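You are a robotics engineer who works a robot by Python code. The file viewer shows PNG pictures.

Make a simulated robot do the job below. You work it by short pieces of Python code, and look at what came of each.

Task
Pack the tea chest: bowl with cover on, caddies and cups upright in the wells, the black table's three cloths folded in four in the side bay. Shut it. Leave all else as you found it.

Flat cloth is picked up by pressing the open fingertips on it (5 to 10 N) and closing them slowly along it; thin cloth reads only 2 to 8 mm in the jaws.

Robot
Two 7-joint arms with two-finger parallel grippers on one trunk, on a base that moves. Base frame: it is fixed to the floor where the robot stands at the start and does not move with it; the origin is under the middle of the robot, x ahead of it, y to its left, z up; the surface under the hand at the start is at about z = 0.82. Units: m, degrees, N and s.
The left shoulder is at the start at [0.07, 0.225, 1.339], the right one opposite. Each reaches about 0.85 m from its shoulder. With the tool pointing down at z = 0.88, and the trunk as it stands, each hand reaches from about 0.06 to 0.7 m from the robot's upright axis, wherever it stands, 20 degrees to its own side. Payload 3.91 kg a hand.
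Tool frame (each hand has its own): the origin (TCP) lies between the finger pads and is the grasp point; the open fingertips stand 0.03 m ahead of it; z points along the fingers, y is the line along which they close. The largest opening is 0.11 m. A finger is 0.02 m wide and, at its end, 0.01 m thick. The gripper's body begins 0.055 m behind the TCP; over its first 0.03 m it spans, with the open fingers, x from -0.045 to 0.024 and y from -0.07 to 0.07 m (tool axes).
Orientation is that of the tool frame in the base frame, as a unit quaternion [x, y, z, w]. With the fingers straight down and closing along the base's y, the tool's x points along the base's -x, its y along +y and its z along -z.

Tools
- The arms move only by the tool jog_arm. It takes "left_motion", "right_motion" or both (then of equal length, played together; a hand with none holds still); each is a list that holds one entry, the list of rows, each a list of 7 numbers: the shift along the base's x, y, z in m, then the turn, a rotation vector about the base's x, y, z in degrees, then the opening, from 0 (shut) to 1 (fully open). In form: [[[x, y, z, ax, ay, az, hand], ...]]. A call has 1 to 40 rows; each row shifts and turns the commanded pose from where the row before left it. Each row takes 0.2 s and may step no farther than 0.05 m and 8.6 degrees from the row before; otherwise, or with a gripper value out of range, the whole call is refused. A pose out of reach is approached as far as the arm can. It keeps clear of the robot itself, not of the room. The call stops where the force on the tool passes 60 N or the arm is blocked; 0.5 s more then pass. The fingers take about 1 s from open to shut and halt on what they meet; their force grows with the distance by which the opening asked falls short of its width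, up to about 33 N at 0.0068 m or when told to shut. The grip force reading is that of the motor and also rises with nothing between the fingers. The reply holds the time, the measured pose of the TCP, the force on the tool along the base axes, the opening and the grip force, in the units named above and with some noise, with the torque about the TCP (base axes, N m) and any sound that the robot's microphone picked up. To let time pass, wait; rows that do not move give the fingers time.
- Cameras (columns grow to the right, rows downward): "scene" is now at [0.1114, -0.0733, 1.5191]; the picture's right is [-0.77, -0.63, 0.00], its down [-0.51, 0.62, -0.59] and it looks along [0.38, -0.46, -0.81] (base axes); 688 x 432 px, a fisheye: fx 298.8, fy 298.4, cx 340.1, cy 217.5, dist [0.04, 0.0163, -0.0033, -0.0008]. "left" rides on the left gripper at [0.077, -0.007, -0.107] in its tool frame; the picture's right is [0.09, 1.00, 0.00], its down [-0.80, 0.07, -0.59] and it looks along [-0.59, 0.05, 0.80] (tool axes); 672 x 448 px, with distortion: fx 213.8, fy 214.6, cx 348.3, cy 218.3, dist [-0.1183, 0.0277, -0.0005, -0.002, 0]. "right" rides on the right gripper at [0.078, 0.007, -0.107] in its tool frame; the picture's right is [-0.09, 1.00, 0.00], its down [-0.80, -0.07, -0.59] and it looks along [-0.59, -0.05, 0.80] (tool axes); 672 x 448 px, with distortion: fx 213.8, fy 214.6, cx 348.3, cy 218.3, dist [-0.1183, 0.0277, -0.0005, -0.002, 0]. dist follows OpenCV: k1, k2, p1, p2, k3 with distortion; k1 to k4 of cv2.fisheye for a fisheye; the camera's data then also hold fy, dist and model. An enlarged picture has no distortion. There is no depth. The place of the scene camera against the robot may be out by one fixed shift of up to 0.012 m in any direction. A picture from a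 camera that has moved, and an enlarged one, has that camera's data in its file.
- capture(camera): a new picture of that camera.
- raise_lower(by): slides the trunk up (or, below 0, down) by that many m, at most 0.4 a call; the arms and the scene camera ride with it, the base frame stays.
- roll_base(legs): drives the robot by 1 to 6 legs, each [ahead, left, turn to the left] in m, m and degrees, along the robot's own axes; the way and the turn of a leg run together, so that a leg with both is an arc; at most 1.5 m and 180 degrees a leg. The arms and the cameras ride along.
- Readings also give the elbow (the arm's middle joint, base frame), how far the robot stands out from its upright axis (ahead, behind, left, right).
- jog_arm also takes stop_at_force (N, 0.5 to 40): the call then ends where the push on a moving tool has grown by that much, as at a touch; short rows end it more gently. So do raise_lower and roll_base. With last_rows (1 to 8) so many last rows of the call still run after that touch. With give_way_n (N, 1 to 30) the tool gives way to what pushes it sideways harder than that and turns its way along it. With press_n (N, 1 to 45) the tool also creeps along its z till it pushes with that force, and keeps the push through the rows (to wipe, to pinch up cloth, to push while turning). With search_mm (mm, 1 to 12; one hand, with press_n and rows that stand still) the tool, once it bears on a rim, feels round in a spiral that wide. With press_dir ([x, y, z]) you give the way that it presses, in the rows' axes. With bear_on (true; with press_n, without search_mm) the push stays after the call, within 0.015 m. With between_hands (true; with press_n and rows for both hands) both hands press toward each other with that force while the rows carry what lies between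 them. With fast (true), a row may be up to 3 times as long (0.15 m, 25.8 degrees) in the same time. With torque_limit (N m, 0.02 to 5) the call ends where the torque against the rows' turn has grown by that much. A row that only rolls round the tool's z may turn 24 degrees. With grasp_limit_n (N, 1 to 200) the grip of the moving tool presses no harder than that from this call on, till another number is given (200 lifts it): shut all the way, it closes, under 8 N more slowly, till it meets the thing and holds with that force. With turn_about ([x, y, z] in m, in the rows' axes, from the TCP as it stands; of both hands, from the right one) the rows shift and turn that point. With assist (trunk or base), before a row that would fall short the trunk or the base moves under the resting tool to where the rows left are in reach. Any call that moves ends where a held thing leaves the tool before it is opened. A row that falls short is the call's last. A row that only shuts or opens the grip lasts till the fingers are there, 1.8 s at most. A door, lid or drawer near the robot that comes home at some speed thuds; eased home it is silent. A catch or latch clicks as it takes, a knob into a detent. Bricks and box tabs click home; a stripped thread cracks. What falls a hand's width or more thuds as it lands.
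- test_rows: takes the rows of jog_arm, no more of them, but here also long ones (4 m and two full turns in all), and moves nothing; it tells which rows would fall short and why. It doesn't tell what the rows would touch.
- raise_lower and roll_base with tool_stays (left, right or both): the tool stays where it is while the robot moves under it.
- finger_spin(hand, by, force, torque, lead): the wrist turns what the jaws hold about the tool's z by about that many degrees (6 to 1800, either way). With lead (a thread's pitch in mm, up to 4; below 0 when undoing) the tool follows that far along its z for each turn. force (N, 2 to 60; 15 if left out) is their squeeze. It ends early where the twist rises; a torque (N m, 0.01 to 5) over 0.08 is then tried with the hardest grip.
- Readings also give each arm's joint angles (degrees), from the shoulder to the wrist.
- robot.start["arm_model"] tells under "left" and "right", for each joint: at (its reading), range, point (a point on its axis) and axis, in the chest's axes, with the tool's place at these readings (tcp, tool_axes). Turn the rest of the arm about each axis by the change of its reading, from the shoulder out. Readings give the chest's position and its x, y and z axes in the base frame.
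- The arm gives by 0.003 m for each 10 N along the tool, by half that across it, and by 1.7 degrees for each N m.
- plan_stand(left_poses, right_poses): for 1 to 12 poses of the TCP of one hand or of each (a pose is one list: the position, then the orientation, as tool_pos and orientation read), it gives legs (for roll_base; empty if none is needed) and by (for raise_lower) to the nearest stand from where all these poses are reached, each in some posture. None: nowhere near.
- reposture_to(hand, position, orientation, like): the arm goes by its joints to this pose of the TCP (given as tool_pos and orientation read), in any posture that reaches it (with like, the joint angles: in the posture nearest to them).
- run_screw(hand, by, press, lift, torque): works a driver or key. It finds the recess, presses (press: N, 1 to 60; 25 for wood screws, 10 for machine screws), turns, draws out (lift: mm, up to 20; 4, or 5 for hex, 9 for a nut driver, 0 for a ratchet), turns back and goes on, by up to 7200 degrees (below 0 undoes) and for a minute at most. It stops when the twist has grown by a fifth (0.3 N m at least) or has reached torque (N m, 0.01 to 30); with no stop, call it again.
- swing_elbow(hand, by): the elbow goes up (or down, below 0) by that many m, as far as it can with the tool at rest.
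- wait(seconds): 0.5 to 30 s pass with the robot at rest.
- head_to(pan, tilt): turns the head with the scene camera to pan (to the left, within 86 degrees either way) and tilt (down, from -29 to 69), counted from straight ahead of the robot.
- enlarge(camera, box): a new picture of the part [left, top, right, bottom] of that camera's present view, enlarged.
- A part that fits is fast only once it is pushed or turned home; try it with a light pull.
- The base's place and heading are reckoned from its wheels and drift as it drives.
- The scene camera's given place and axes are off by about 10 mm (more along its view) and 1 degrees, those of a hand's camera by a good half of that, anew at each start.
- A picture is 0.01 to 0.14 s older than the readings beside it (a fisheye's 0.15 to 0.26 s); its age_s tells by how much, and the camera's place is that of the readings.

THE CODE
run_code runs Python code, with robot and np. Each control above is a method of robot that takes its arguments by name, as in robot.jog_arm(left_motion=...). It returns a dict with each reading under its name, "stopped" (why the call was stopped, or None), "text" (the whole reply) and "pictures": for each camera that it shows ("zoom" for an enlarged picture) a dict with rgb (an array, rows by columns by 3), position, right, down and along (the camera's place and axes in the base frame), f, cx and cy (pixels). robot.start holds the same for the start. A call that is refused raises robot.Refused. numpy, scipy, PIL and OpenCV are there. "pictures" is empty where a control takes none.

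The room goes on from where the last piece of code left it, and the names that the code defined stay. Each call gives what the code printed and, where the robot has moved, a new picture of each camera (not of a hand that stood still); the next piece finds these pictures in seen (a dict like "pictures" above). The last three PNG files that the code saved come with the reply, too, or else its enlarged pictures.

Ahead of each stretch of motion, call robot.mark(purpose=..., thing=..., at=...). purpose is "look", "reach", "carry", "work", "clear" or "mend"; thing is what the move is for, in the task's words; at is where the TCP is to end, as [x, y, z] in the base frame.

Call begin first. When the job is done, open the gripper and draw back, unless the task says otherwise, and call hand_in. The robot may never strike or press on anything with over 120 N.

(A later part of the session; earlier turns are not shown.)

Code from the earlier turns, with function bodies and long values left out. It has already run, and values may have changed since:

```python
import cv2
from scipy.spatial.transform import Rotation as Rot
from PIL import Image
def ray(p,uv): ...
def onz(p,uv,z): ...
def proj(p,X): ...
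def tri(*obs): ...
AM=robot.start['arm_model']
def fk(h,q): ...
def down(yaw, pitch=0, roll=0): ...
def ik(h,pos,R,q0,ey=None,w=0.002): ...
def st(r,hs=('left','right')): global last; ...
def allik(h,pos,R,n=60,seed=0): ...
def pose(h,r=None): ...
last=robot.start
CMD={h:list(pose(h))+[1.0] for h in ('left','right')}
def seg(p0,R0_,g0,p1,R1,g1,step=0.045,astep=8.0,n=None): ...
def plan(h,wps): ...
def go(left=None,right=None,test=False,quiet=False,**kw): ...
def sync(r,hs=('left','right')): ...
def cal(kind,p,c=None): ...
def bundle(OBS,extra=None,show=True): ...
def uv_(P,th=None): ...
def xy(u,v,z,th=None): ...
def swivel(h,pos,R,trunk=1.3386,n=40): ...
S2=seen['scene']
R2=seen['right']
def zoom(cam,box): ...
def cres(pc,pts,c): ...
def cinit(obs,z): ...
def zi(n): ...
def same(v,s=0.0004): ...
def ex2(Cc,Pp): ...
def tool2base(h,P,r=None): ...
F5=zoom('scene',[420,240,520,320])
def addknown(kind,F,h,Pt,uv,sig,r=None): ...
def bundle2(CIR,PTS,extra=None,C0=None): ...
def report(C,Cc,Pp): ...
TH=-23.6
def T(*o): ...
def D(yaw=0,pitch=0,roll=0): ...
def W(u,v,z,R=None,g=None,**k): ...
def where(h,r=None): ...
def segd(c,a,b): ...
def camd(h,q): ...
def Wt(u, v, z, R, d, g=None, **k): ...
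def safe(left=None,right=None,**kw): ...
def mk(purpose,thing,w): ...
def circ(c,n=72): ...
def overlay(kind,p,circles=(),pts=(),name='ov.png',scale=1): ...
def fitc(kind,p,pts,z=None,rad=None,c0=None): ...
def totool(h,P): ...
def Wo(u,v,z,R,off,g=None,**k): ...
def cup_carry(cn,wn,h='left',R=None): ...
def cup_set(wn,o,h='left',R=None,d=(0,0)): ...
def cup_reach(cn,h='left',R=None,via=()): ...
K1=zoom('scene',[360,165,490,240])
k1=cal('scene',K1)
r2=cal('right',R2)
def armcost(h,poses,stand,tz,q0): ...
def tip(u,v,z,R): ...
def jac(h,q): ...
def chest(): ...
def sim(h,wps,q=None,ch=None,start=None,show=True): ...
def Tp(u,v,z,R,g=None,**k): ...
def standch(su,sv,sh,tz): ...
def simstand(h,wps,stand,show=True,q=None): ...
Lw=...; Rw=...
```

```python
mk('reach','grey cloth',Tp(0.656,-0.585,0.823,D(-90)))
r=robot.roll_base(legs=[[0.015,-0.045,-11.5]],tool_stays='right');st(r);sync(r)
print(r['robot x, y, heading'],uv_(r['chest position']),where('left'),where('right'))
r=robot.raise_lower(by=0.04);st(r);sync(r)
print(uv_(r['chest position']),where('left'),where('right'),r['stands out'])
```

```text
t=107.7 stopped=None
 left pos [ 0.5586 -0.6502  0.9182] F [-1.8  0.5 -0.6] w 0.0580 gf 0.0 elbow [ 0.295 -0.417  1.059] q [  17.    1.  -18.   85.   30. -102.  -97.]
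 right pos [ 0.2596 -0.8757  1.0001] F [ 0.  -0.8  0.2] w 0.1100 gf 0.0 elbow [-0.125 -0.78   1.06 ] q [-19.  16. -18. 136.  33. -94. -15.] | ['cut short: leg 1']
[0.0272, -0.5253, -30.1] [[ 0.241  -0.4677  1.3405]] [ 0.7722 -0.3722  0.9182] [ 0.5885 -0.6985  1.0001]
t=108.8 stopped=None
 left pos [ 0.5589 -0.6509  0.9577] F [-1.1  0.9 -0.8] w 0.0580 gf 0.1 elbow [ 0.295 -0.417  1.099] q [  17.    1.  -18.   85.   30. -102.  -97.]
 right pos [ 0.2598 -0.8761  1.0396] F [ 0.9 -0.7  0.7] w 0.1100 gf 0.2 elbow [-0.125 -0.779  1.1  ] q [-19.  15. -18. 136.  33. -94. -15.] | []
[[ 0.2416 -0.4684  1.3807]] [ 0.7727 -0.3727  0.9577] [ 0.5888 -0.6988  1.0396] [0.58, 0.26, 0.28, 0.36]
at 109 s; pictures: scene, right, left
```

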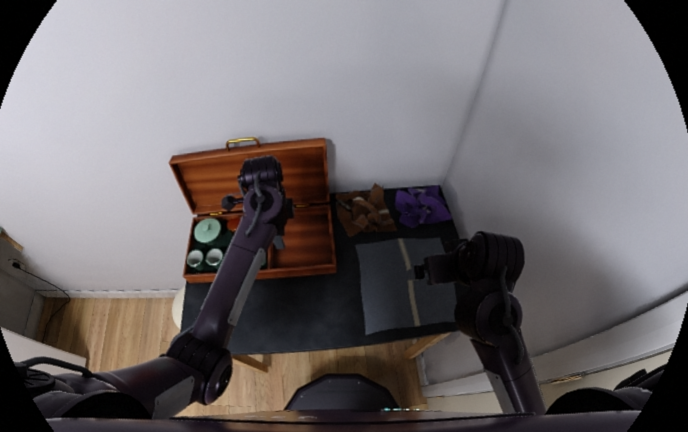

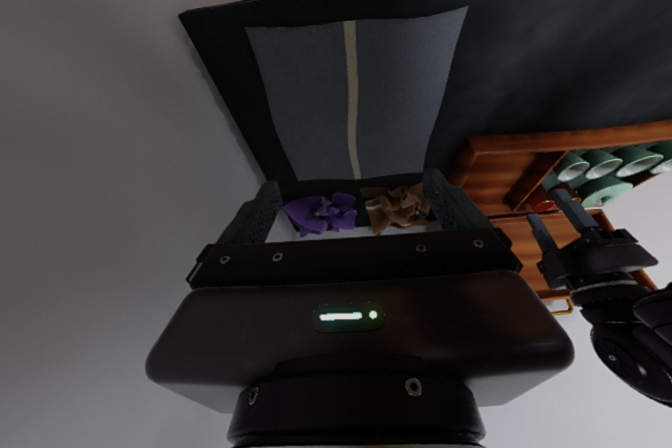

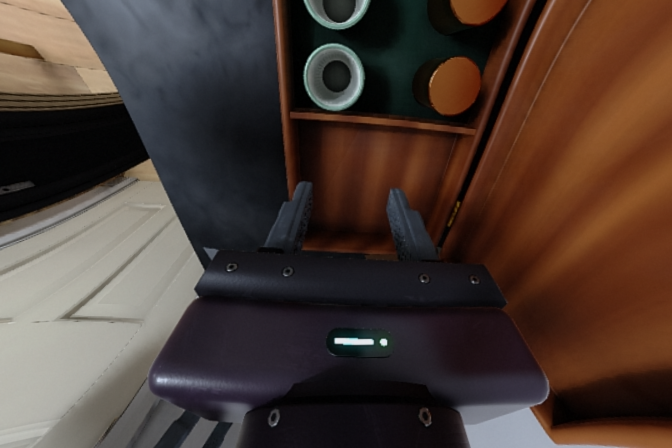

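```python
def topview(kind,p,box=(0.46,1.0,-0.9,-0.28),z=0.823,res=0.001,name='top.png',gain=1.0,grid=True):
    u0,u1,v0,v1=box;us=np.arange(u1,u0,-res);vs=np.arange(v1,v0,-res)
    Vv,Uu=np.meshgrid(vs,us);th=np.radians(TH)
    P=np.stack([Uu*np.cos(th)-Vv*np.sin(th),Uu*np.sin(th)+Vv*np.cos(th),np.full(Uu.shape,z)],-1).reshape(-1,3)
    pc=cal(kind,p);q=proj(pc,P).astype(np.float32).reshape(*Uu.shape,2)
    behind=((P-pc['position'])@pc['along']<0.02).reshape(Uu.shape);q[behind]=-10
    im=cv2.remap(np.ascontiguousarray(p['rgb']),q[...,0],q[...,1],cv2.INTER_CUBIC)
    im=(255*np.clip((im/255.)**0.75*gain,0,1)).astype(np.uint8);raw=im.copy()
    if grid:
        for u in np.arange(np.ceil(u0*20)/20,u1,0.05):
            y=int(round((u1-u)/res));im[y:y+1,::4]=(255,255,0);cv2.putText(im,'%.2f'%u,(2,y-2),0,0.35,(255,255,0),1)
        for v in np.arange(np.ceil(v0*20)/20,v1,0.05):
            x=int(round((v1-v)/res));im[::4,x:x+1]=(255,255,0);cv2.putText(im,'%.2f'%v,(x+2,10),0,0.35,(255,255,0),1)
    if name: Image.fromarray(im).save(name)
    return raw
def zbox(cam,box,z=0.823,pad=4):
    p=robot.capture(camera=cam)['pictures'][cam]
    u0,u1,v0,v1=box;q=proj(cal(cam,p),[xy(u,v,zz) for u in (u0,(u0+u1)/2,u1) for v in (v0,(v0+v1)/2,v1) for zz in (z,)])
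    H,Wd=p['rgb'].shape[:2]
    b=[max(0,q[:,0].min()-pad),max(0,q[:,1].min()-pad),min(Wd,q[:,0].max()+pad),min(H,q[:,1].max()+pad)]
    return zoom(cam,[int(round(x)) for x in b])
Z=zbox('scene',(0.48,1.0,-0.9,-0.3));topview('scene',Z,name='a.png',res=0.0008)
topview('right',seen['right'],name='b.png',res=0.0008)
topview('left',seen['left'],name='c.png',z=0.8615,box=(0.68,0.93,-0.52,-0.25),res=0.0005)
Lw=[Tp(0.70,-0.50,0.90,D(-90)),Tp(0.656,-0.585,0.86,D(-90)),Tp(0.656,-0.585,0.823,D(-90)),Tp(0.66,-0.57,0.90,D(-90)),Tp(0.69,-0.50,0.955,D(-90)),Tp(0.55,-0.47,0.835,D(-90))]
Rw=[Tp(0.63,-0.76,0.92,D(-45,10)),Tp(0.654,-0.78,0.86,D(-90)),Tp(0.654,-0.78,0.823,D(-90)),Tp(0.66,-0.765,0.90,D(-90)),Tp(0.69,-0.695,0.955,D(-90)),Tp(0.55,-0.665,0.835,D(-90))]
for a,b,n in zip(Lw,Rw,(7,7,1,2,3,5)): a['n']=b['n']=n
sim('left',Lw);sim('right',Rw);go(left=Lw,right=Rw,test=True);
```

```text
left [ 0.7  -0.5   0.93] [14, -5, -37, 82, 36, -98, -83] wall 0.330 cam 0.110 err 0.000 elb [ 0.16  0.19 -0.28]
   left [ 0.656 -0.585  0.89 ] [14, -14, -43, 70, 37, -89, -76] wall 0.245 cam 0.110 err 0.000 elb [ 0.15  0.14 -0.28]
   left [ 0.656 -0.585  0.853] [13, -17, -39, 63, 34, -82, -76] wall 0.245 cam 0.112 err 0.000 elb [ 0.14  0.13 -0.27]
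   left [ 0.66 -0.57  0.93] [16, -10, -46, 78, 39, -97, -76] wall 0.260 cam 0.107 err 0.000 elb [ 0.16  0.16 -0.28]
   left [ 0.69  -0.5    0.985] [18, 0, -42, 91, 39, -109, -80] wall 0.330 cam 0.105 err 0.000 elb [ 0.17  0.21 -0.28]
   left [ 0.55  -0.47   0.865] [-7, 7, -48, 99, 44, -89, -80] wall 0.360 cam 0.112 err 0.000 elb [ 0.04  0.25 -0.3 ]
   worst wall 0.245 cam 0.105 err 0.000
   right [ 0.626 -0.756  0.95 ] [-6, 15, -18, 110, 45, -96, 15] wall 0.057 cam 0.073 err 0.000 elb [ 0.06 -0.3  -0.29]
   right [ 0.654 -0.78   0.89 ] [5, 3, -6, 87, 57, -94, 32] wall 0.050 cam 0.087 err 0.000 elb [ 0.11 -0.23 -0.3 ]
   right [ 0.654 -0.78   0.853] [6, -4, 2, 81, 53, -85, 30] wall 0.050 cam 0.094 err 0.000 elb [ 0.12 -0.2  -0.29]
   right [ 0.66  -0.765  0.93 ] [7, 10, -15, 92, 61, -103, 38] wall 0.065 cam 0.082 err 0.000 elb [ 0.12 -0.27 -0.29]
   right [ 0.69  -0.695  0.985] [17, 14, -31, 95, 59, -114, 54] wall 0.056 cam 0.089 err 0.000 elb [ 0.17 -0.28 -0.28]
   right [ 0.55  -0.665  0.865] [-13, 3, -24, 102, 67, -87, 41] wall 0.128 cam 0.099 err 0.000 elb [ 0.02 -0.23 -0.3 ]
   worst wall 0.050 cam 0.070 err 0.000
25 rows: left hand would fall short: row 12, 13, 14 (row 12: the arm would meet the robot's body; short by 0.015 m and 0.0 degrees; another posture of the arm reaches the last pose; with assist the robot looks for a place from which the rows are in reach)
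at 109 s; pictures: scene, a.png, b.png, c.png
```

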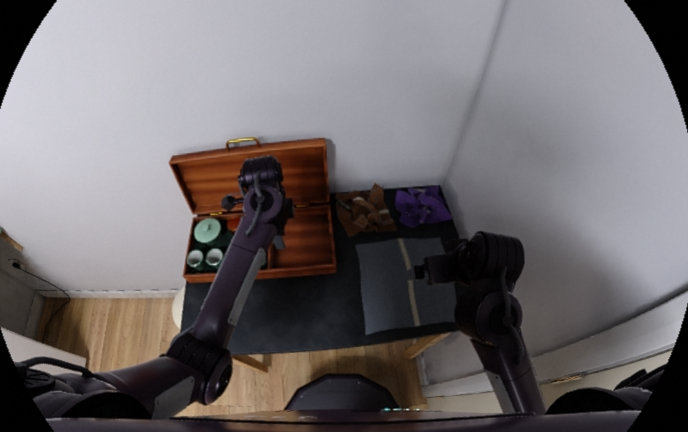

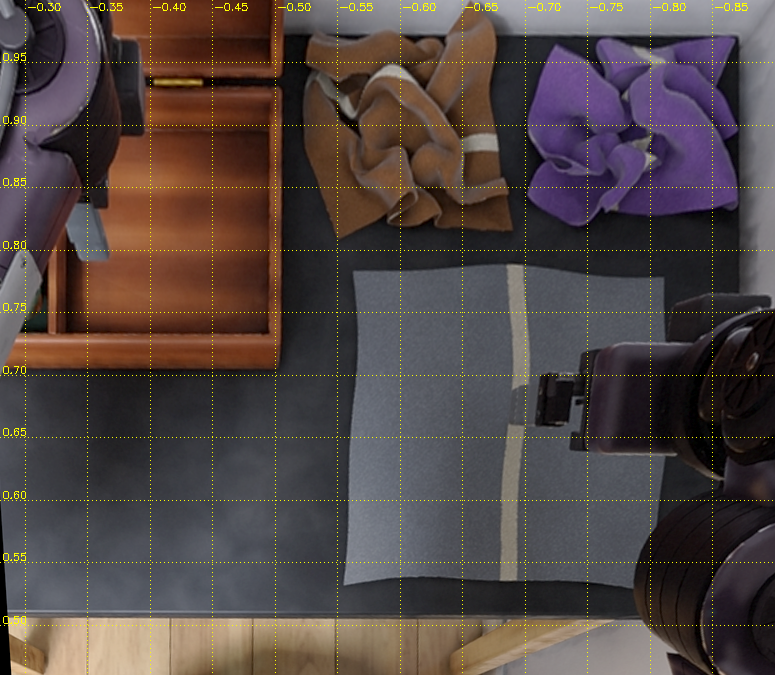

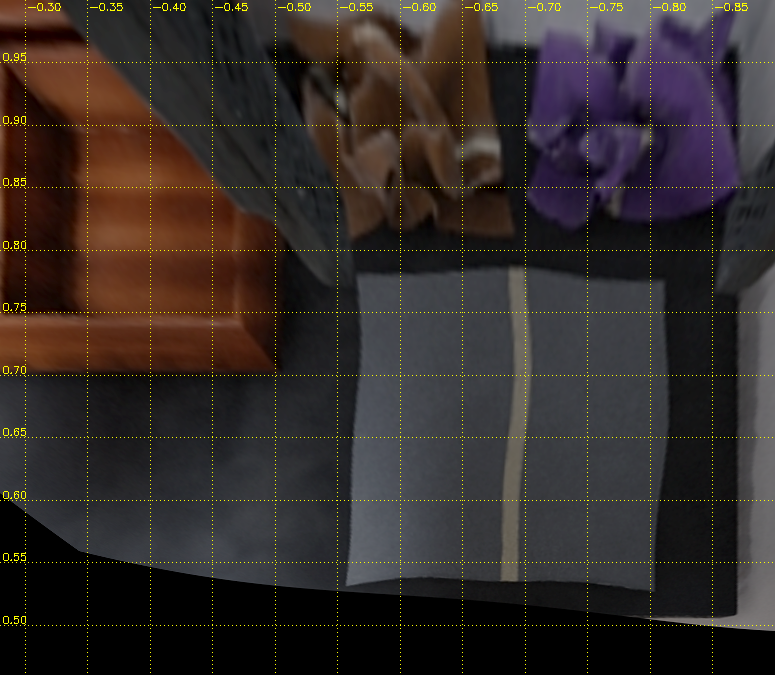

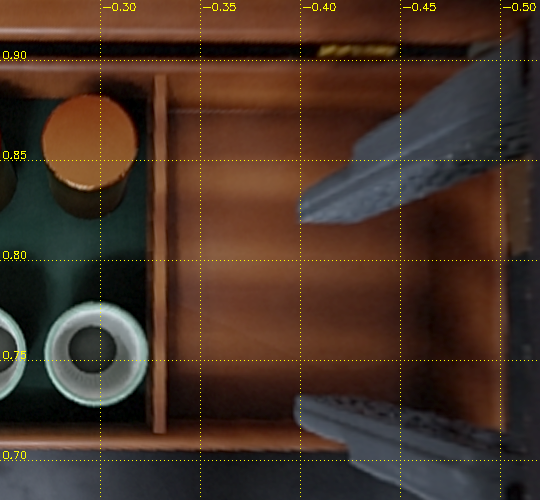

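```python
RF=D(-90)
Lw=[Tp(0.72,-0.46,0.91,RF,0.4),Tp(0.67,-0.54,0.875,RF),Tp(0.6595,-0.583,0.84,RF),Tp(0.6595,-0.583,0.829,RF)]
Rw=[Tp(0.63,-0.76,0.91,D(-50,10),0.4),Tp(0.654,-0.785,0.86,RF),Tp(0.654,-0.785,0.84,RF),Tp(0.654,-0.785,0.829,RF)]
for a,b,n in zip(Lw,Rw,(7,6,2,1)): a['n']=b['n']=n
sim('right',Rw)
mk('reach','grey cloth',Lw[-1])
r=safe(left=Lw,right=Rw)
print(uv_(tool2base('left',[0,0,0.03])),uv_(tool2base('right',[0,0,0.03])))
```

```text
right [ 0.627 -0.756  0.94 ] [-5, 15, -19, 108, 47, -95, 18] wall 0.057 cam 0.076 err 0.000 elb [ 0.06 -0.29 -0.29]
   right [ 0.654 -0.785  0.89 ] [5, 3, -5, 87, 56, -94, 32] wall 0.045 cam 0.087 err 0.000 elb [ 0.11 -0.23 -0.3 ]
   right [ 0.654 -0.785  0.87 ] [6, -1, -1, 84, 55, -89, 30] wall 0.045 cam 0.091 err 0.000 elb [ 0.12 -0.22 -0.3 ]
   right [ 0.654 -0.785  0.859] [6, -3, 1, 82, 53, -86, 30] wall 0.045 cam 0.093 err 0.000 elb [ 0.12 -0.21 -0.29]
   worst wall 0.045 cam 0.070 err 0.000
Traceback (most recent call last):
  File "code64", line 8, in <module>
    r=safe(left=Lw,right=Rw)
  File "code30", line 14, in safe
    if 'every row is in reach' not in t['text']: raise RuntimeError('not moved: '+t['text'])
                                                 ^^^^^^^^^^^^^^^^^^^^^^^^^^^^^^^^^^^^^^^^^^^
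RuntimeError: not moved: left hand would fall short: row 14, 15 (row 14: the arm would meet the robot's body; short by 0.01 m and 0.0 degrees; another posture of the arm reaches the last pose; with assist the robot looks for a place from which the rows are in reach)
at 109 s; pictures: scene
```

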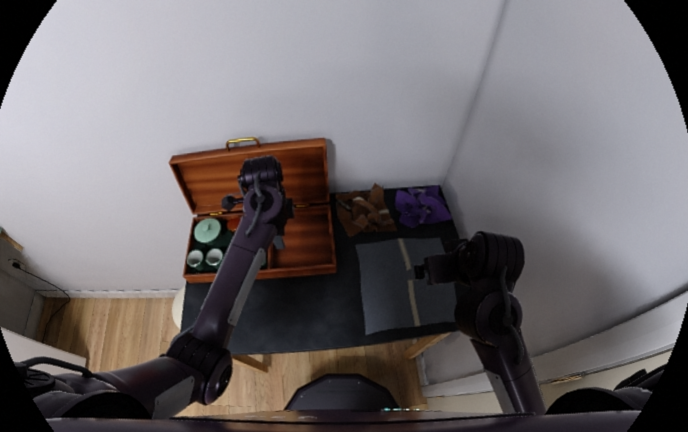

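```python
r=safe(left=Lw[:2],right=Rw[:2])
sync(r)
r=safe(left=Lw[2:],right=Rw[2:])
print(uv_(tool2base('left',[0,0,0.03])),uv_(tool2base('right',[0,0,0.03])))
```

```text
t=111.9 stopped=None
 left pos [ 0.3965 -0.7635  0.9059] F [ 0.1 -0.2 -2.1] w 0.0440 gf 0.1 elbow [ 0.243 -0.444  1.094] q [ 12.  -7. -41.  80.  34. -94. -76.]
 right pos [ 0.2838 -0.982   0.8892] F [ 0.4 -0.1  2.1] w 0.0440 gf 0.0 elbow [ 0.008 -0.786  1.083] q [  4.   3.  -6.  88.  55. -94.  34.] | ["left joints allow a turn about the tool's z of: [140.0, 0.0]", "right joints allow a turn about the tool's z of: [160.0, -310.0]"]
Traceback (most recent call last):
  File "code65", line 4, in <module>
    r=safe(left=Lw[2:],right=Rw[2:])
  File "code30", line 14, in safe
    if 'every row is in reach' not in t['text']: raise RuntimeError('not moved: '+t['text'])
                                                 ^^^^^^^^^^^^^^^^^^^^^^^^^^^^^^^^^^^^^^^^^^^
RuntimeError: not moved: left hand would fall short: row 1, 2 (row 1: the arm would meet the robot's body; short by 0.009 m and 0.0 degrees; another posture of the arm reaches the last pose; with assist the robot looks for a place from which the rows are in reach)
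at 112 s; pictures: scene, right, left
```

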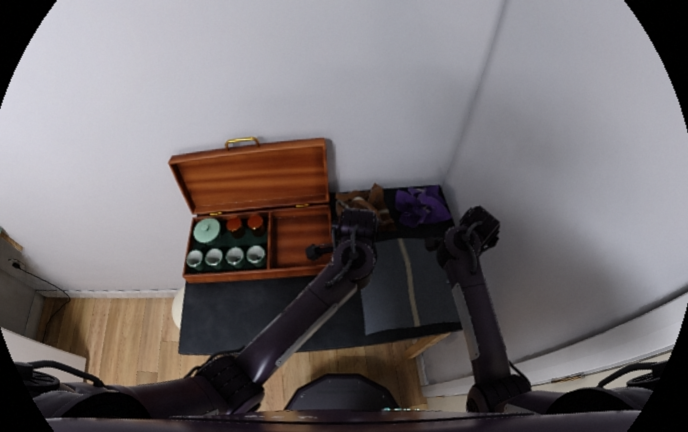

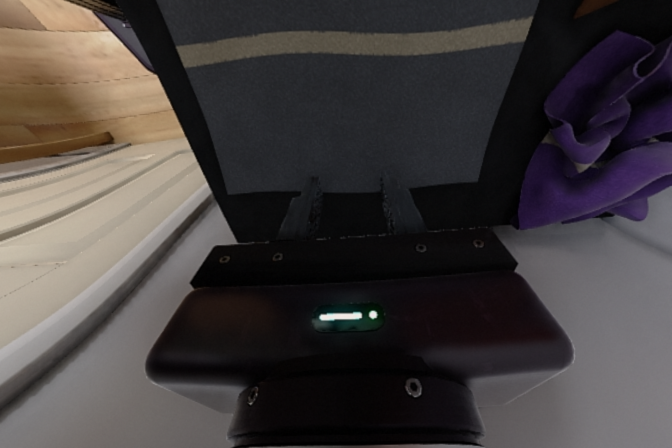

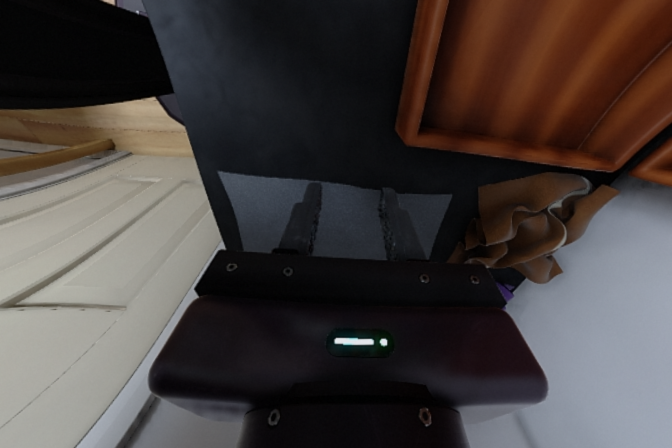

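```python
r=robot.roll_base(legs=[[0.012,-0.025,-7]],tool_stays='both');st(r);sync(r)
print(r['robot x, y, heading'],uv_(r['chest position']),where('left'),where('right'))
go(left=Lw[2:],right=Rw[2:],test=True);sim('left',Lw[2:]);sim('right',Rw[2:]);
```

```text
t=113.7 stopped=None
 left pos [ 0.3963 -0.7631  0.9056] F [-1.6 -1.1 -0.7] w 0.0440 gf 0.1 elbow [ 0.247 -0.444  1.083] q [  5.   1. -35.  92.  35. -96. -77.]
 right pos [ 0.283  -0.9817  0.8902] F [ 0.1 -1.   1.4] w 0.0440 gf 0.0 elbow [-0.006 -0.808  1.086] q [  8.   1. -17.  85.  55. -94.  39.] | []
[0.0258, -0.5502, -37.0] [[ 0.2487 -0.4949  1.3807]] [ 0.6687 -0.5406  0.9056] [ 0.6524 -0.7863  0.8902]
3 rows: every row is in reach
   left [ 0.66  -0.583  0.87 ] [7, -6, -36, 80, 35, -89, -74] wall 0.247 cam 0.110 err 0.000 elb [ 0.12  0.18 -0.29]
   left [ 0.66  -0.583  0.859] [7, -7, -35, 78, 34, -87, -75] wall 0.247 cam 0.111 err 0.000 elb [ 0.12  0.18 -0.29]
   worst wall 0.247 cam 0.109 err 0.000
   right [ 0.654 -0.785  0.87 ] [8, -3, -12, 80, 52, -88, 36] wall 0.045 cam 0.095 err 0.000 elb [ 0.13 -0.2  -0.29]
   right [ 0.654 -0.785  0.859] [8, -5, -10, 79, 51, -86, 36] wall 0.045 cam 0.097 err 0.000 elb [ 0.13 -0.19 -0.29]
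   worst wall 0.045 cam 0.094 err 0.000
at 114 s; pictures: scene
```

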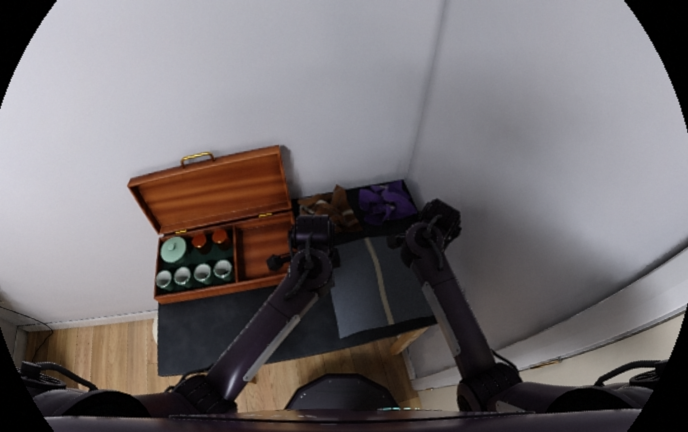

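```python
Rn=robot.capture(camera='right')['pictures']['right'];Ln=robot.capture(camera='left')['pictures']['left']
print('right: FR,BR',uv_(onz(cal('right',Rn),[(226,194),(479,181)],0.8225)))
print('left: FL,BL',uv_(onz(cal('left',Ln),[(217,171),(453,195)],0.8225)))
topview('right',Rn,name='a.png',res=0.0008,gain=1.5);topview('left',Ln,name='b.png',res=0.0008,gain=1.5)
Z=zbox('scene',(0.48,1.0,-0.9,-0.3));topview('scene',Z,name='c.png',res=0.0008)
```

```text
right: FR,BR [[ 0.5241 -0.8028  0.8225]
 [ 0.7766 -0.8111  0.8225]]
left: FL,BL [[ 0.5323 -0.5537  0.8225]
 [ 0.7822 -0.5619  0.8225]]
at 114 s; pictures: a.png, b.png, c.png
```

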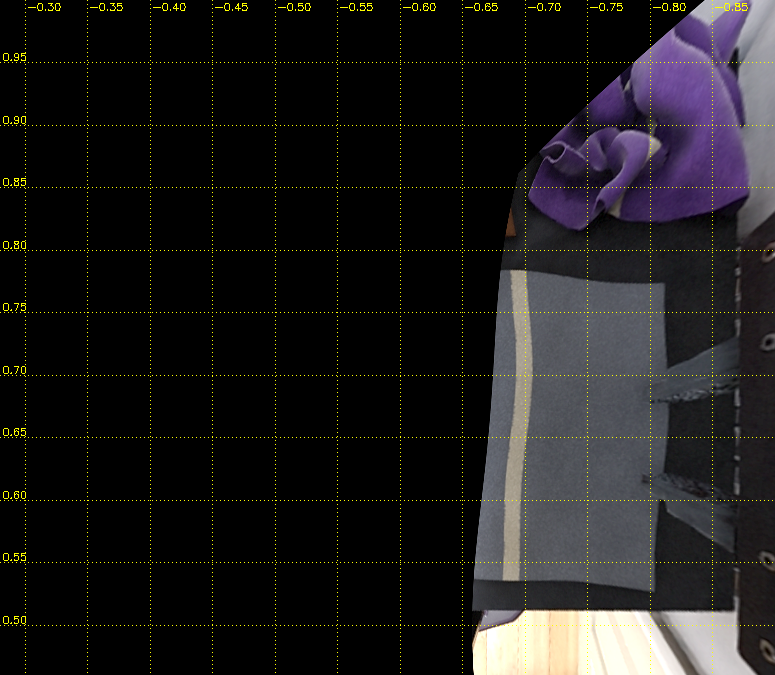

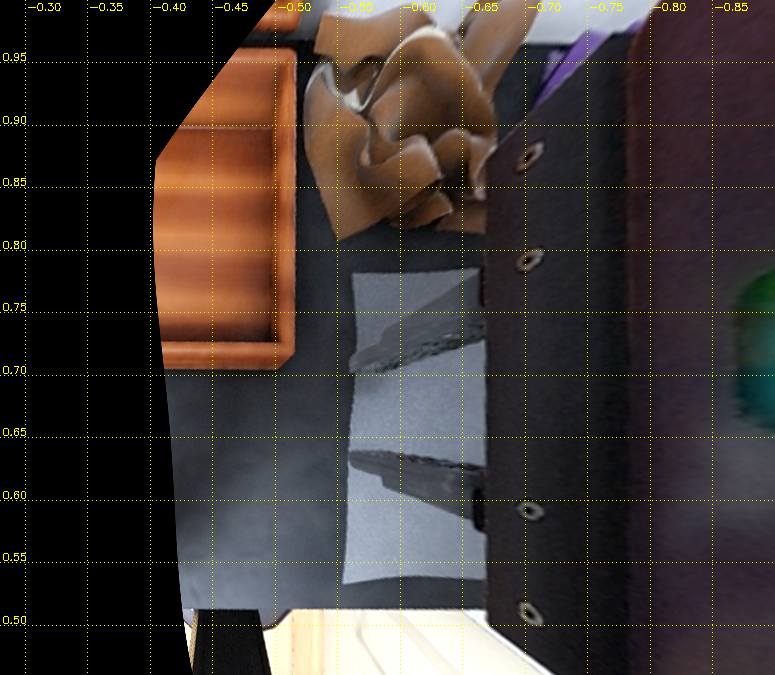

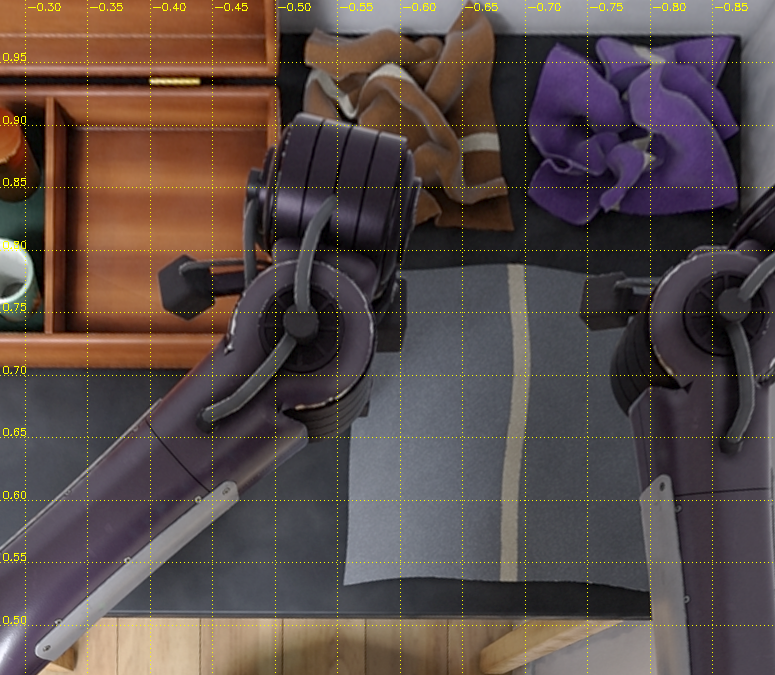

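```python
Lw=[Tp(0.659,-0.583,0.84,RF,n=2),Tp(0.659,-0.583,0.826,RF,n=2)]
Rw=[Tp(0.652,-0.785,0.84,RF,n=2),Tp(0.652,-0.785,0.826,RF,n=2)]
r=safe(left=Lw,right=Rw,grasp_limit_n=200)
def tips(h): return uv_(tool2base(h,[0,0,0.03]))[0]
print(tips('left'),tips('right'))
mk('work','grey cloth',Lw[-1])
def pinch(hs,g0,press=7,wait=4,n=8,**kw):
    rows=[[0,0,0,0,0,0,g0]]*wait+[[0,0,0,0,0,0,g0*(1-(i+1)/n)] for i in range(n)]+[[0,0,0,0,0,0,0]]*2
    r=robot.jog_arm(**{h+'_motion':[rows] for h in hs},press_n=press,**kw);st(r,hs);sync(r,hs)
    for h in hs: CMD[h][2]=0.0;print(h,'tips',tips(h))
    return r
r=pinch(('left','right'),0.4)
Za=zoom('left',[250,120,450,260]);Zb=zoom('right',[250,120,450,260])
```

```text
t=115.0 stopped=None
 left pos [ 0.3701 -0.7984  0.8558] F [-0.9  0.7  0.2] w 0.0440 gf 0.0 elbow [ 0.226 -0.477  1.087] q [  6.  -7. -35.  79.  33. -86. -74.]
 right pos [ 0.2832 -0.9811  0.8553] F [1.7 0.7 0.9] w 0.0440 gf 0.1 elbow [ 0.009 -0.782  1.087] q [  7.  -5. -10.  80.  51. -85.  36.] | ["left joints allow a turn about the tool's z of: [270.0, -10.0]", "right joints allow a turn about the tool's z of: [30.0, -360.0]"]
[ 0.6587 -0.5836  0.8258] [ 0.6523 -0.7857  0.8253]
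t=120.0 stopped=None
 left pos [ 0.3707 -0.7991  0.8514] F [-1.3  0.2  7.3] w 0.0025 gf 32.5 elbow [ 0.225 -0.479  1.088] q [  6.  -7. -34.  78.  32. -85. -74.]
 right pos [ 0.2836 -0.9807  0.8513] F [0.3 0.5 7.4] w 0.0022 gf 33.6 elbow [ 0.012 -0.78   1.087] q [  7.  -6. -10.  78.  50. -84.  36.] | ["left joints allow a turn about the tool's z of: [270.0, 0.0]", "right joints allow a turn about the tool's z of: [20.0, -360.0]"]
left tips [ 0.6597 -0.584   0.8214]
right tips [ 0.6526 -0.7853  0.8213]
at 120 s; pictures: scene, right, left, 264_zoom.png, 265_zoom.png
```

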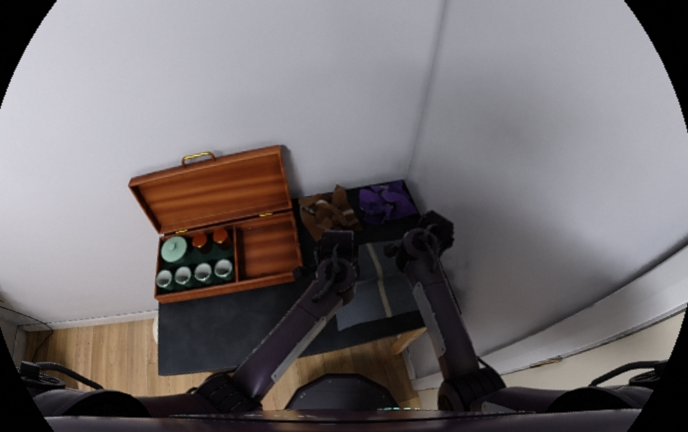

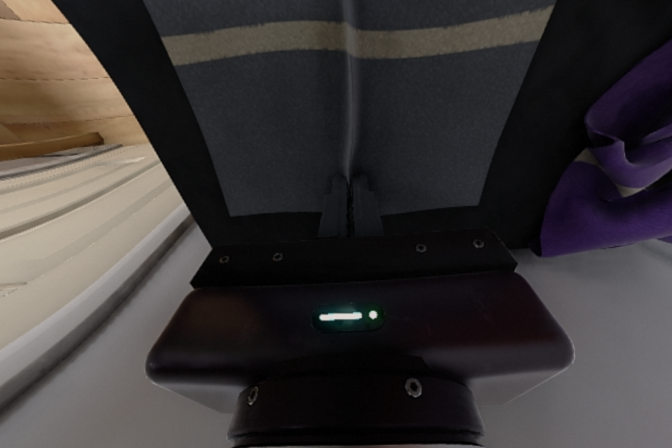

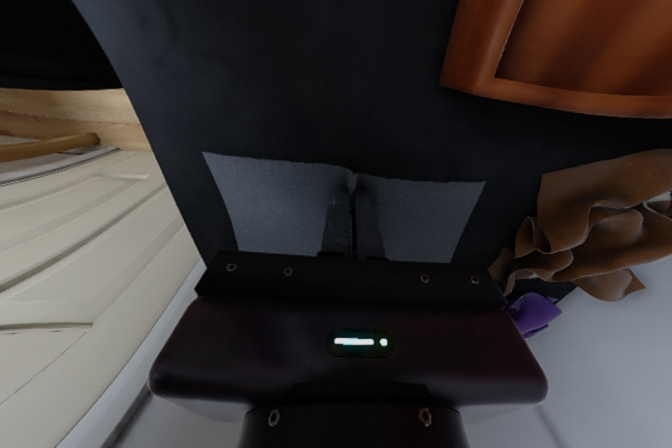

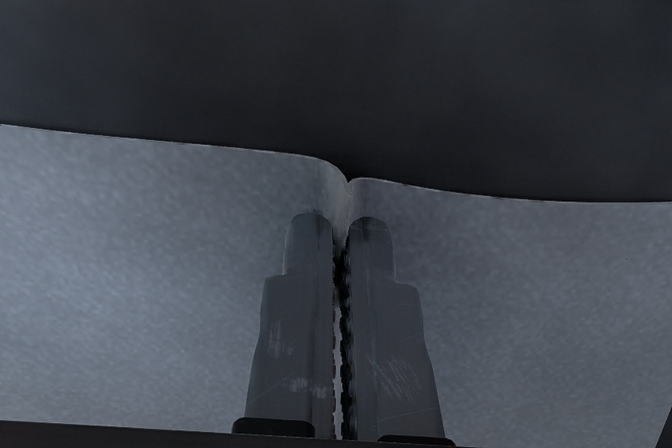

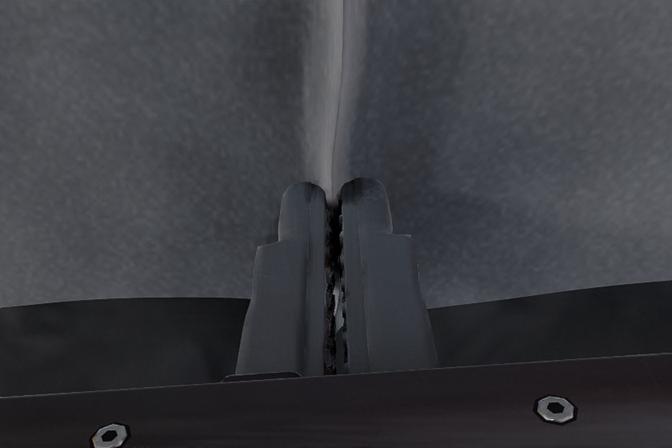

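```python
def both(path,L0,R0,RL=None,RR=None,**k):
    # path: list of (du,dv,z,n) from the pinch points L0,R0
    return ([Tp(L0[0]+a,L0[1]+b,z,RL or RF,n=n) for a,b,z,n in path],[Tp(R0[0]+a,R0[1]+b,z,RR or RF,n=n) for a,b,z,n in path])
L0=np.array([0.6595,-0.584]);R0=np.array([0.6525,-0.7853])
Lw,Rw=both([(0,0,0.86,2),(0.0,0.0,0.91,3),(0.005,0.02,0.94,2),(0.015,0.11,0.942,4)],L0,R0)
Rw[-1]=Tp(0.6745,R0[1]+0.1095,0.942,RF,n=4)
sim('left',Lw);sim('right',Rw)
mk('work','grey cloth',Lw[-1])
r=safe(left=Lw,right=Rw)
Za=zoom('left',[200,80,500,280])
```

```text
left [ 0.66  -0.584  0.89 ] [8, -4, -38, 83, 35, -92, -73] wall 0.246 cam 0.108 err 0.000 elb [ 0.12  0.19 -0.29]
   left [ 0.66  -0.584  0.94 ] [11, -1, -42, 90, 36, -101, -70] wall 0.246 cam 0.102 err 0.000 elb [ 0.14  0.21 -0.29]
   left [ 0.664 -0.564  0.97 ] [12, 3, -42, 97, 36, -107, -70] wall 0.266 cam 0.098 err 0.000 elb [ 0.14  0.23 -0.29]
   left [ 0.674 -0.474  0.972] [4, 10, -31, 107, 36, -108, -80] wall 0.356 cam 0.105 err 0.000 elb [ 0.11  0.27 -0.3 ]
   worst wall 0.246 cam 0.098 err 0.000
   right [ 0.652 -0.785  0.89 ] [8, 0, -16, 84, 55, -93, 38] wall 0.045 cam 0.092 err 0.000 elb [ 0.13 -0.22 -0.29]
   right [ 0.652 -0.785  0.94 ] [11, 8, -24, 91, 57, -104, 43] wall 0.045 cam 0.086 err 0.000 elb [ 0.14 -0.26 -0.29]
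   right [ 0.658 -0.765  0.97 ] [14, 12, -30, 95, 57, -110, 49] wall 0.028 cam 0.087 err 0.000 elb [ 0.15 -0.27 -0.28]
   right [ 0.675 -0.676  0.972] [18, 6, -41, 91, 57, -110, 60] wall 0.054 cam 0.096 err 0.000 elb [ 0.18 -0.24 -0.28]
   worst wall 0.028 cam 0.086 err 0.000
t=123.4 stopped=None
 left pos [ 0.428  -0.7036  0.9693] F [-1.9 -2.5 -1.1] w 0.0025 gf 32.8 elbow [ 0.272 -0.398  1.085] q [   3.   10.  -31.  108.   36. -108.  -79.]
 right pos [ 0.347  -0.8892  0.9694] F [0.8 0.6 1. ] w 0.0022 gf 32.8 elbow [ 0.019 -0.851  1.099] q [  18.    6.  -41.   92.   56. -110.   61.] | ["left joints allow a turn about the tool's z of: [130.0, -30.0]", "right joints allow a turn about the tool's z of: [120.0, -50.0]"]
at 124 s; pictures: scene, right, left, 269_zoom.png
```

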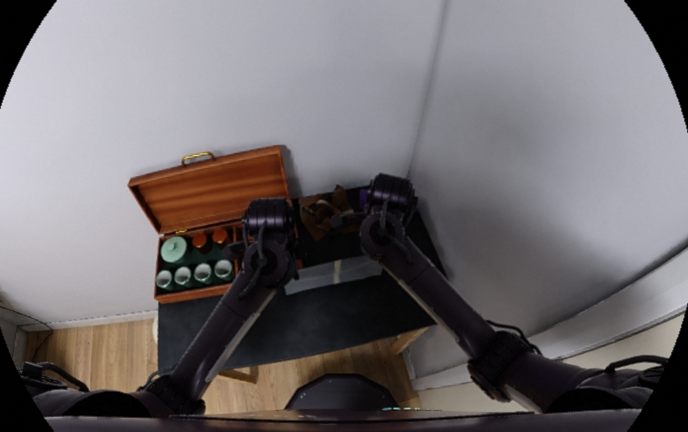

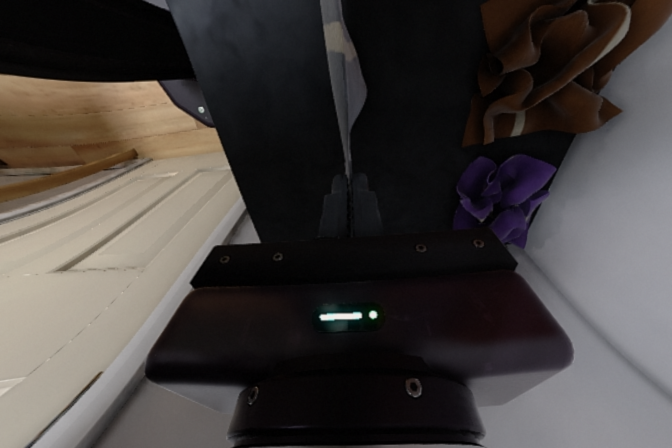

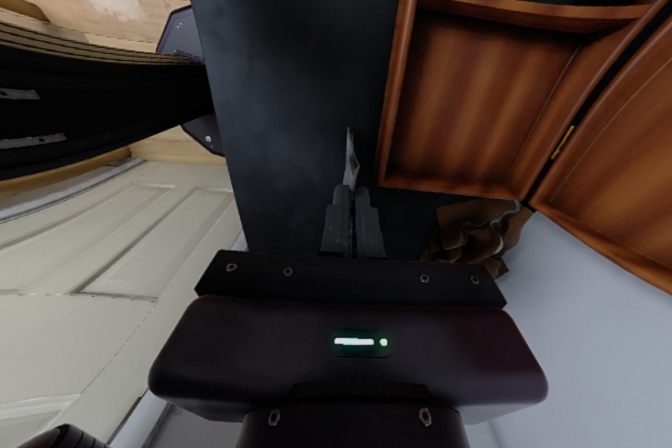

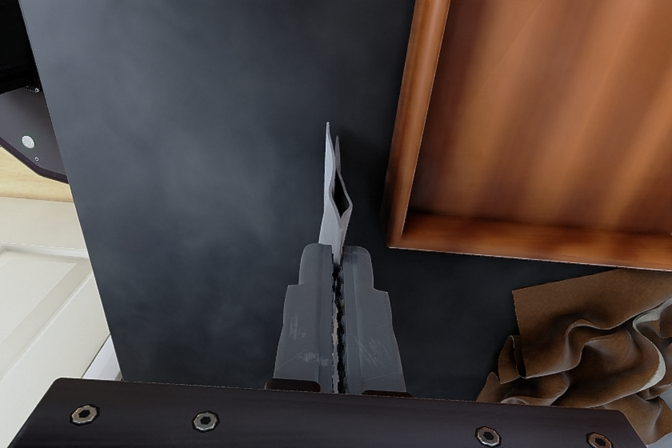

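```python
sync(last);L0=tips('left')[:2];R0=tips('right')[:2];print(tips('left'),tips('right'))
Lw,Rw=both([(-0.008,0,0.928,1),(-0.028,0,0.912,2),(-0.062,0,0.882,3),(-0.095,0,0.853,3),(-0.118,0,0.835,2),(-0.128,0,0.828,2)],L0,R0)
sim('left',Lw,show=False);print(sim('right',Rw,show=False))
mk('work','grey cloth',Lw[-1])
r=safe(left=Lw,right=Rw)
print(tips('left'),tips('right'))
Za=zoom('left',[200,80,500,280])
```

```text
[ 0.6738 -0.4733  0.9393] [ 0.6738 -0.6757  0.9394]
(array([-10.9409,   2.8044, -32.6541,  98.8214,  59.8949, -86.0239,  49.1952]), [np.float64(0.05746135446747469), np.float64(0.098), np.float64(0.00021578214366824497)])
t=126.9 stopped=None
 left pos [ 0.3107 -0.6525  0.8579] F [-1.1 -1.6  1.3] w 0.0025 gf 33.0 elbow [ 0.184 -0.331  1.093] q [-18.  11. -38. 107.  38. -86. -75.]
 right pos [ 0.2295 -0.8378  0.8586] F [1.7 0.5 1.3] w 0.0022 gf 32.8 elbow [-0.09  -0.755  1.082] q [-11.   4. -34.  99.  59. -86.  51.] | ["left joints allow a turn about the tool's z of: [240.0, -300.0]", "right joints allow a turn about the tool's z of: [150.0, -350.0]"]
[ 0.5459 -0.4734  0.8279] [ 0.5458 -0.676   0.8286]
at 127 s; pictures: scene, right, left, 273_zoom.png
```

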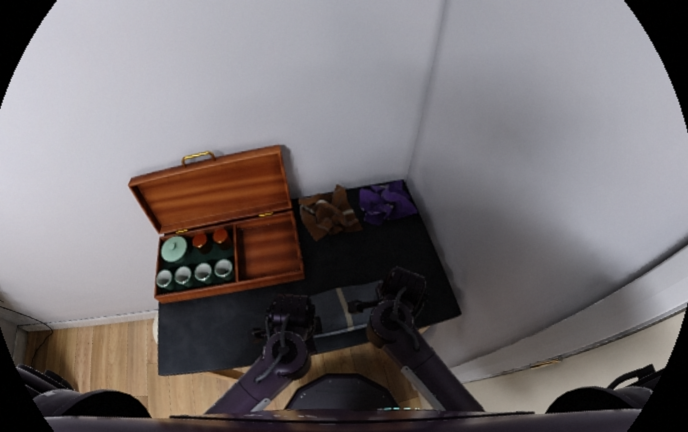

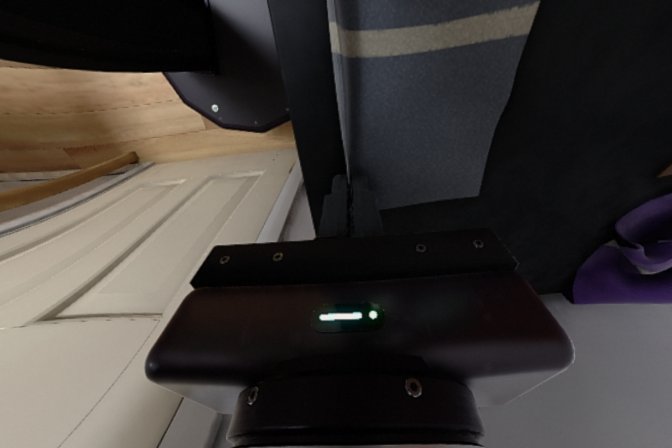

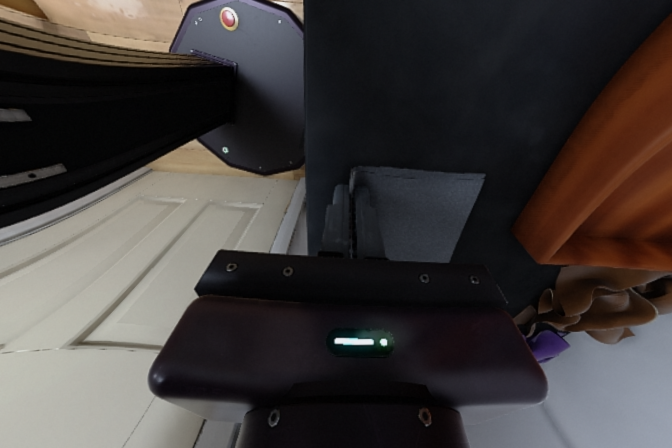

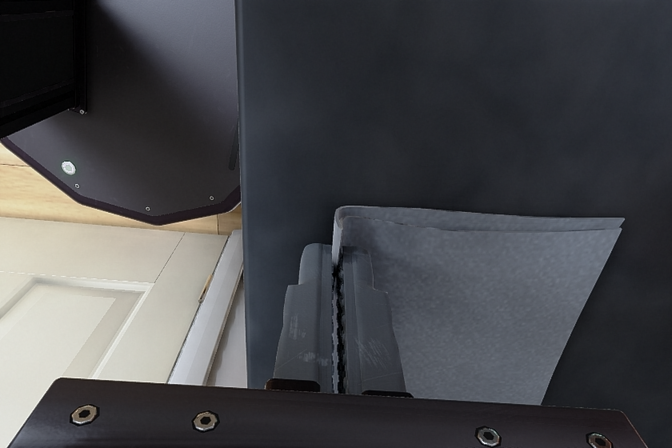

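```python
sync(last);L0=tips('left')[:2];R0=tips('right')[:2]
mk('clear','grey cloth',Tp(L0[0]-0.015,L0[1],0.87,RF))
Lw=[Tp(L0[0]-0.006,L0[1],0.829,RF,0.13,n=1),Tp(L0[0]-0.014,L0[1],0.832,RF,0.3,n=2),Tp(L0[0]-0.018,L0[1],0.845,RF,0.4,n=2),Tp(L0[0]-0.015,L0[1],0.875,RF,n=2)]
Rw=[Tp(R0[0]-0.006,R0[1],0.829,RF,0.13,n=1),Tp(R0[0]-0.014,R0[1],0.832,RF,0.3,n=2),Tp(R0[0]-0.018,R0[1],0.845,RF,0.4,n=2),Tp(R0[0]-0.015,R0[1],0.875,RF,n=2)]
r=safe(left=Lw,right=Rw)
Rn=robot.capture(camera='right')['pictures']['right'];Ln=robot.capture(camera='left')['pictures']['left']
topview('right',Rn,name='a.png',res=0.0006,gain=1.5,box=(0.48,0.75,-0.8,-0.38),z=0.824);topview('left',Ln,name='b.png',res=0.0006,gain=1.5,box=(0.48,0.75,-0.8,-0.38),z=0.824)
```

```text
t=129.4 stopped=None
 left pos [ 0.297  -0.6465  0.9043] F [-1.8  1.7  0. ] w 0.0442 gf 0.1 elbow [ 0.221 -0.31   1.099] q [-15.  19. -46. 116.  45. -93. -72.]
 right pos [ 0.2166 -0.8323  0.905 ] F [-0.5  0.2  0.8] w 0.0435 gf 0.1 elbow [-0.11   -0.817   1.0889] q [ -6.  16. -45. 109.  64. -98.  60.] | ["left joints allow a turn about the tool's z of: [180.0, -50.0]", "right joints allow a turn about the tool's z of: [120.0, -320.0]"]
at 129 s; pictures: scene, right, left, a.png, b.png
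```

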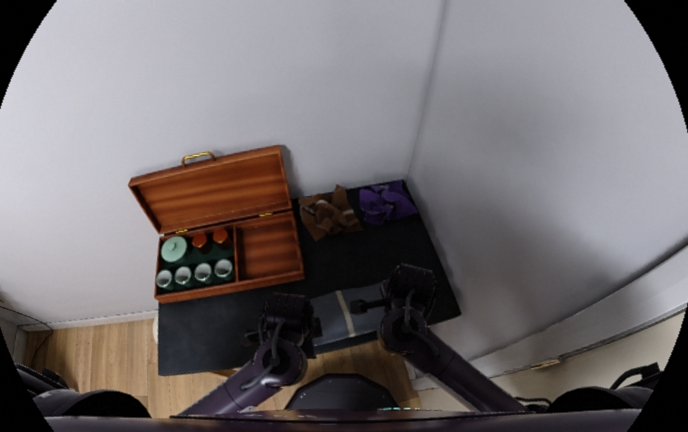

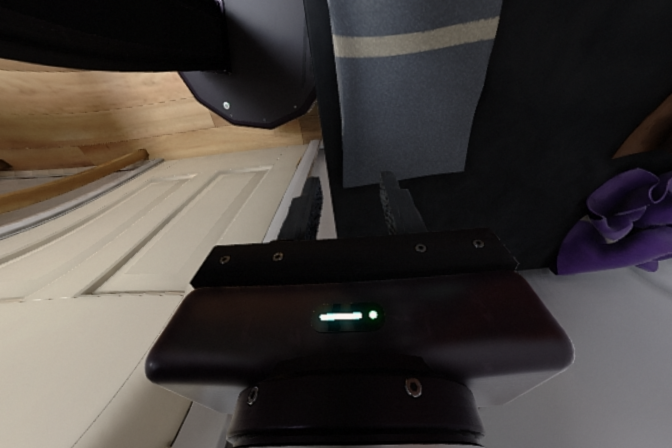

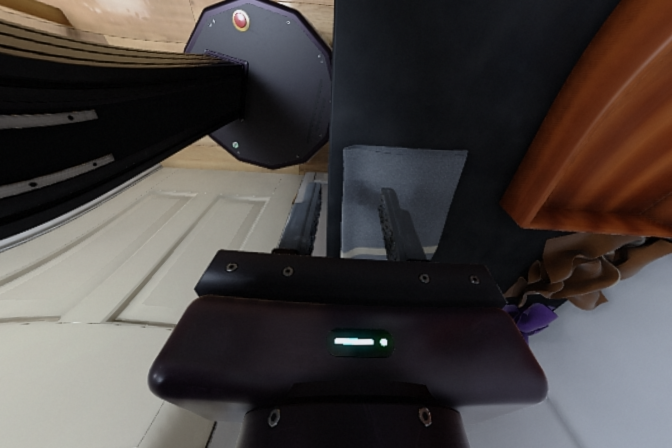

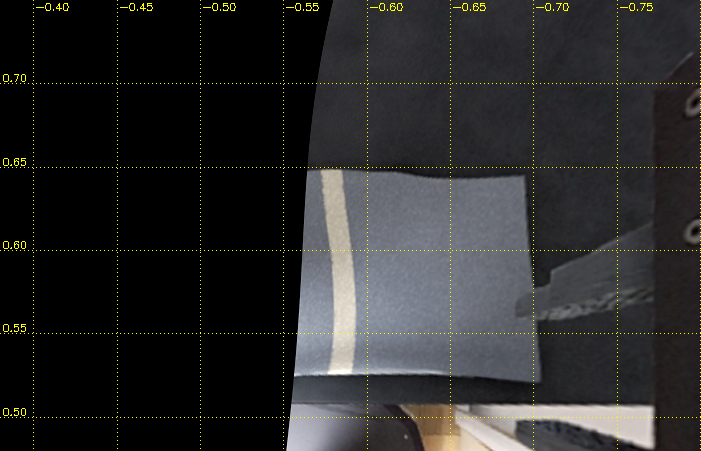

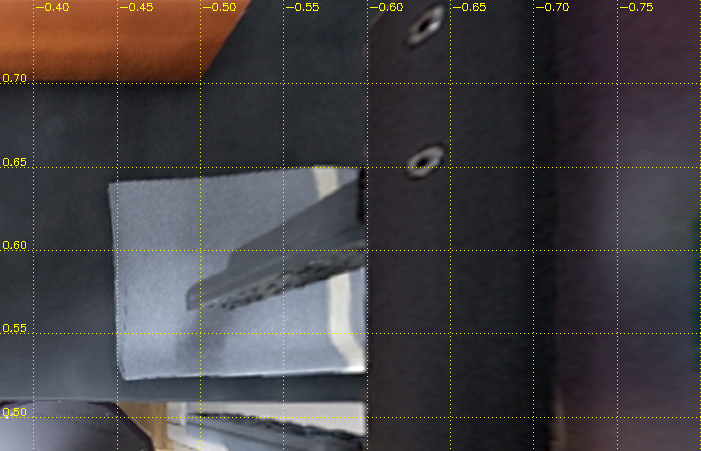

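```python
sync(last)
RS=D(-176)
Lw=[Tp(0.56,-0.50,0.875,D(-125),0.4,n=5),Tp(0.586,-0.574,0.86,RS,0.42,n=7)]
Rw=[Tp(0.66,-0.745,0.885,D(-70,5),0.4,n=5),Tp(0.73,-0.765,0.89,D(-25,15),0.35,n=7)]
sim('right',Rw)
Lfull=Lw+[Tp(0.586,-0.574,0.823,RS),Tp(0.586,-0.574,0.94,RS),Tp(0.63,-0.45,0.945,D(-130)),Tp(0.66,-0.412,0.945,RF),Tp(0.80,-0.412,0.92,RF),Tp(0.865,-0.412,0.84,RF)]
sim('left',Lfull)
mk('reach','grey cloth',Tp(0.586,-0.574,0.823,RS))
go(left=Lw,right=Rw,test=True);
```

```text
right [ 0.659 -0.743  0.915] [9, 6, -29, 90, 48, -96, 38] wall 0.063 cam 0.089 err 0.000 elb [ 0.13 -0.24 -0.29]
   right [ 0.723 -0.762  0.919] [9, 1, -19, 87, 23, -82, 8] wall 0.066 cam 0.088 err 0.000 elb [ 0.13 -0.22 -0.29]
   worst wall 0.040 cam 0.086 err 0.000
   left [ 0.56  -0.5    0.905] [-11, 13, -42, 111, 29, -95, -97] wall 0.330 cam 0.113 err 0.000 elb [ 0.03  0.28 -0.29]
   left [ 0.586 -0.574  0.89 ] [-3, 3, -40, 97, 6, -93, -128] wall 0.241 cam 0.114 err 0.000 elb [ 0.07  0.23 -0.3 ]
   left [ 0.586 -0.574  0.853] [-3, 2, -40, 91, 6, -87, -129] wall 0.241 cam 0.114 err 0.000 elb [ 0.07  0.23 -0.3 ]
   left [ 0.586 -0.574  0.97 ] [0, 3, -41, 108, 6, -106, -127] wall 0.241 cam 0.114 err 0.000 elb [ 0.08  0.23 -0.3 ]
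   left [ 0.63  -0.45   0.975] [-8, 11, -26, 118, 22, -107, -110] wall 0.379 cam 0.114 err 0.000 elb [ 0.05  0.28 -0.3 ]
   left [ 0.66  -0.412  0.975] [-5, 13, -23, 115, 34, -108, -85] wall 0.418 cam 0.107 err 0.000 elb [ 0.06  0.29 -0.29]
   left [ 0.8   -0.412  0.95 ] [16, 3, -11, 84, 30, -101, -96] wall 0.411 cam 0.113 err 0.000 elb [ 0.17  0.24 -0.28]
   left [ 0.865 -0.412  0.87 ] [30, -4, 0, 52, 23, -81, -98] wall 0.408 cam 0.114 err 0.000 elb [ 0.23  0.21 -0.25]
   worst wall 0.241 cam 0.107 err 0.000
12 rows: every row is in reach
at 129 s; pictures: scene
```

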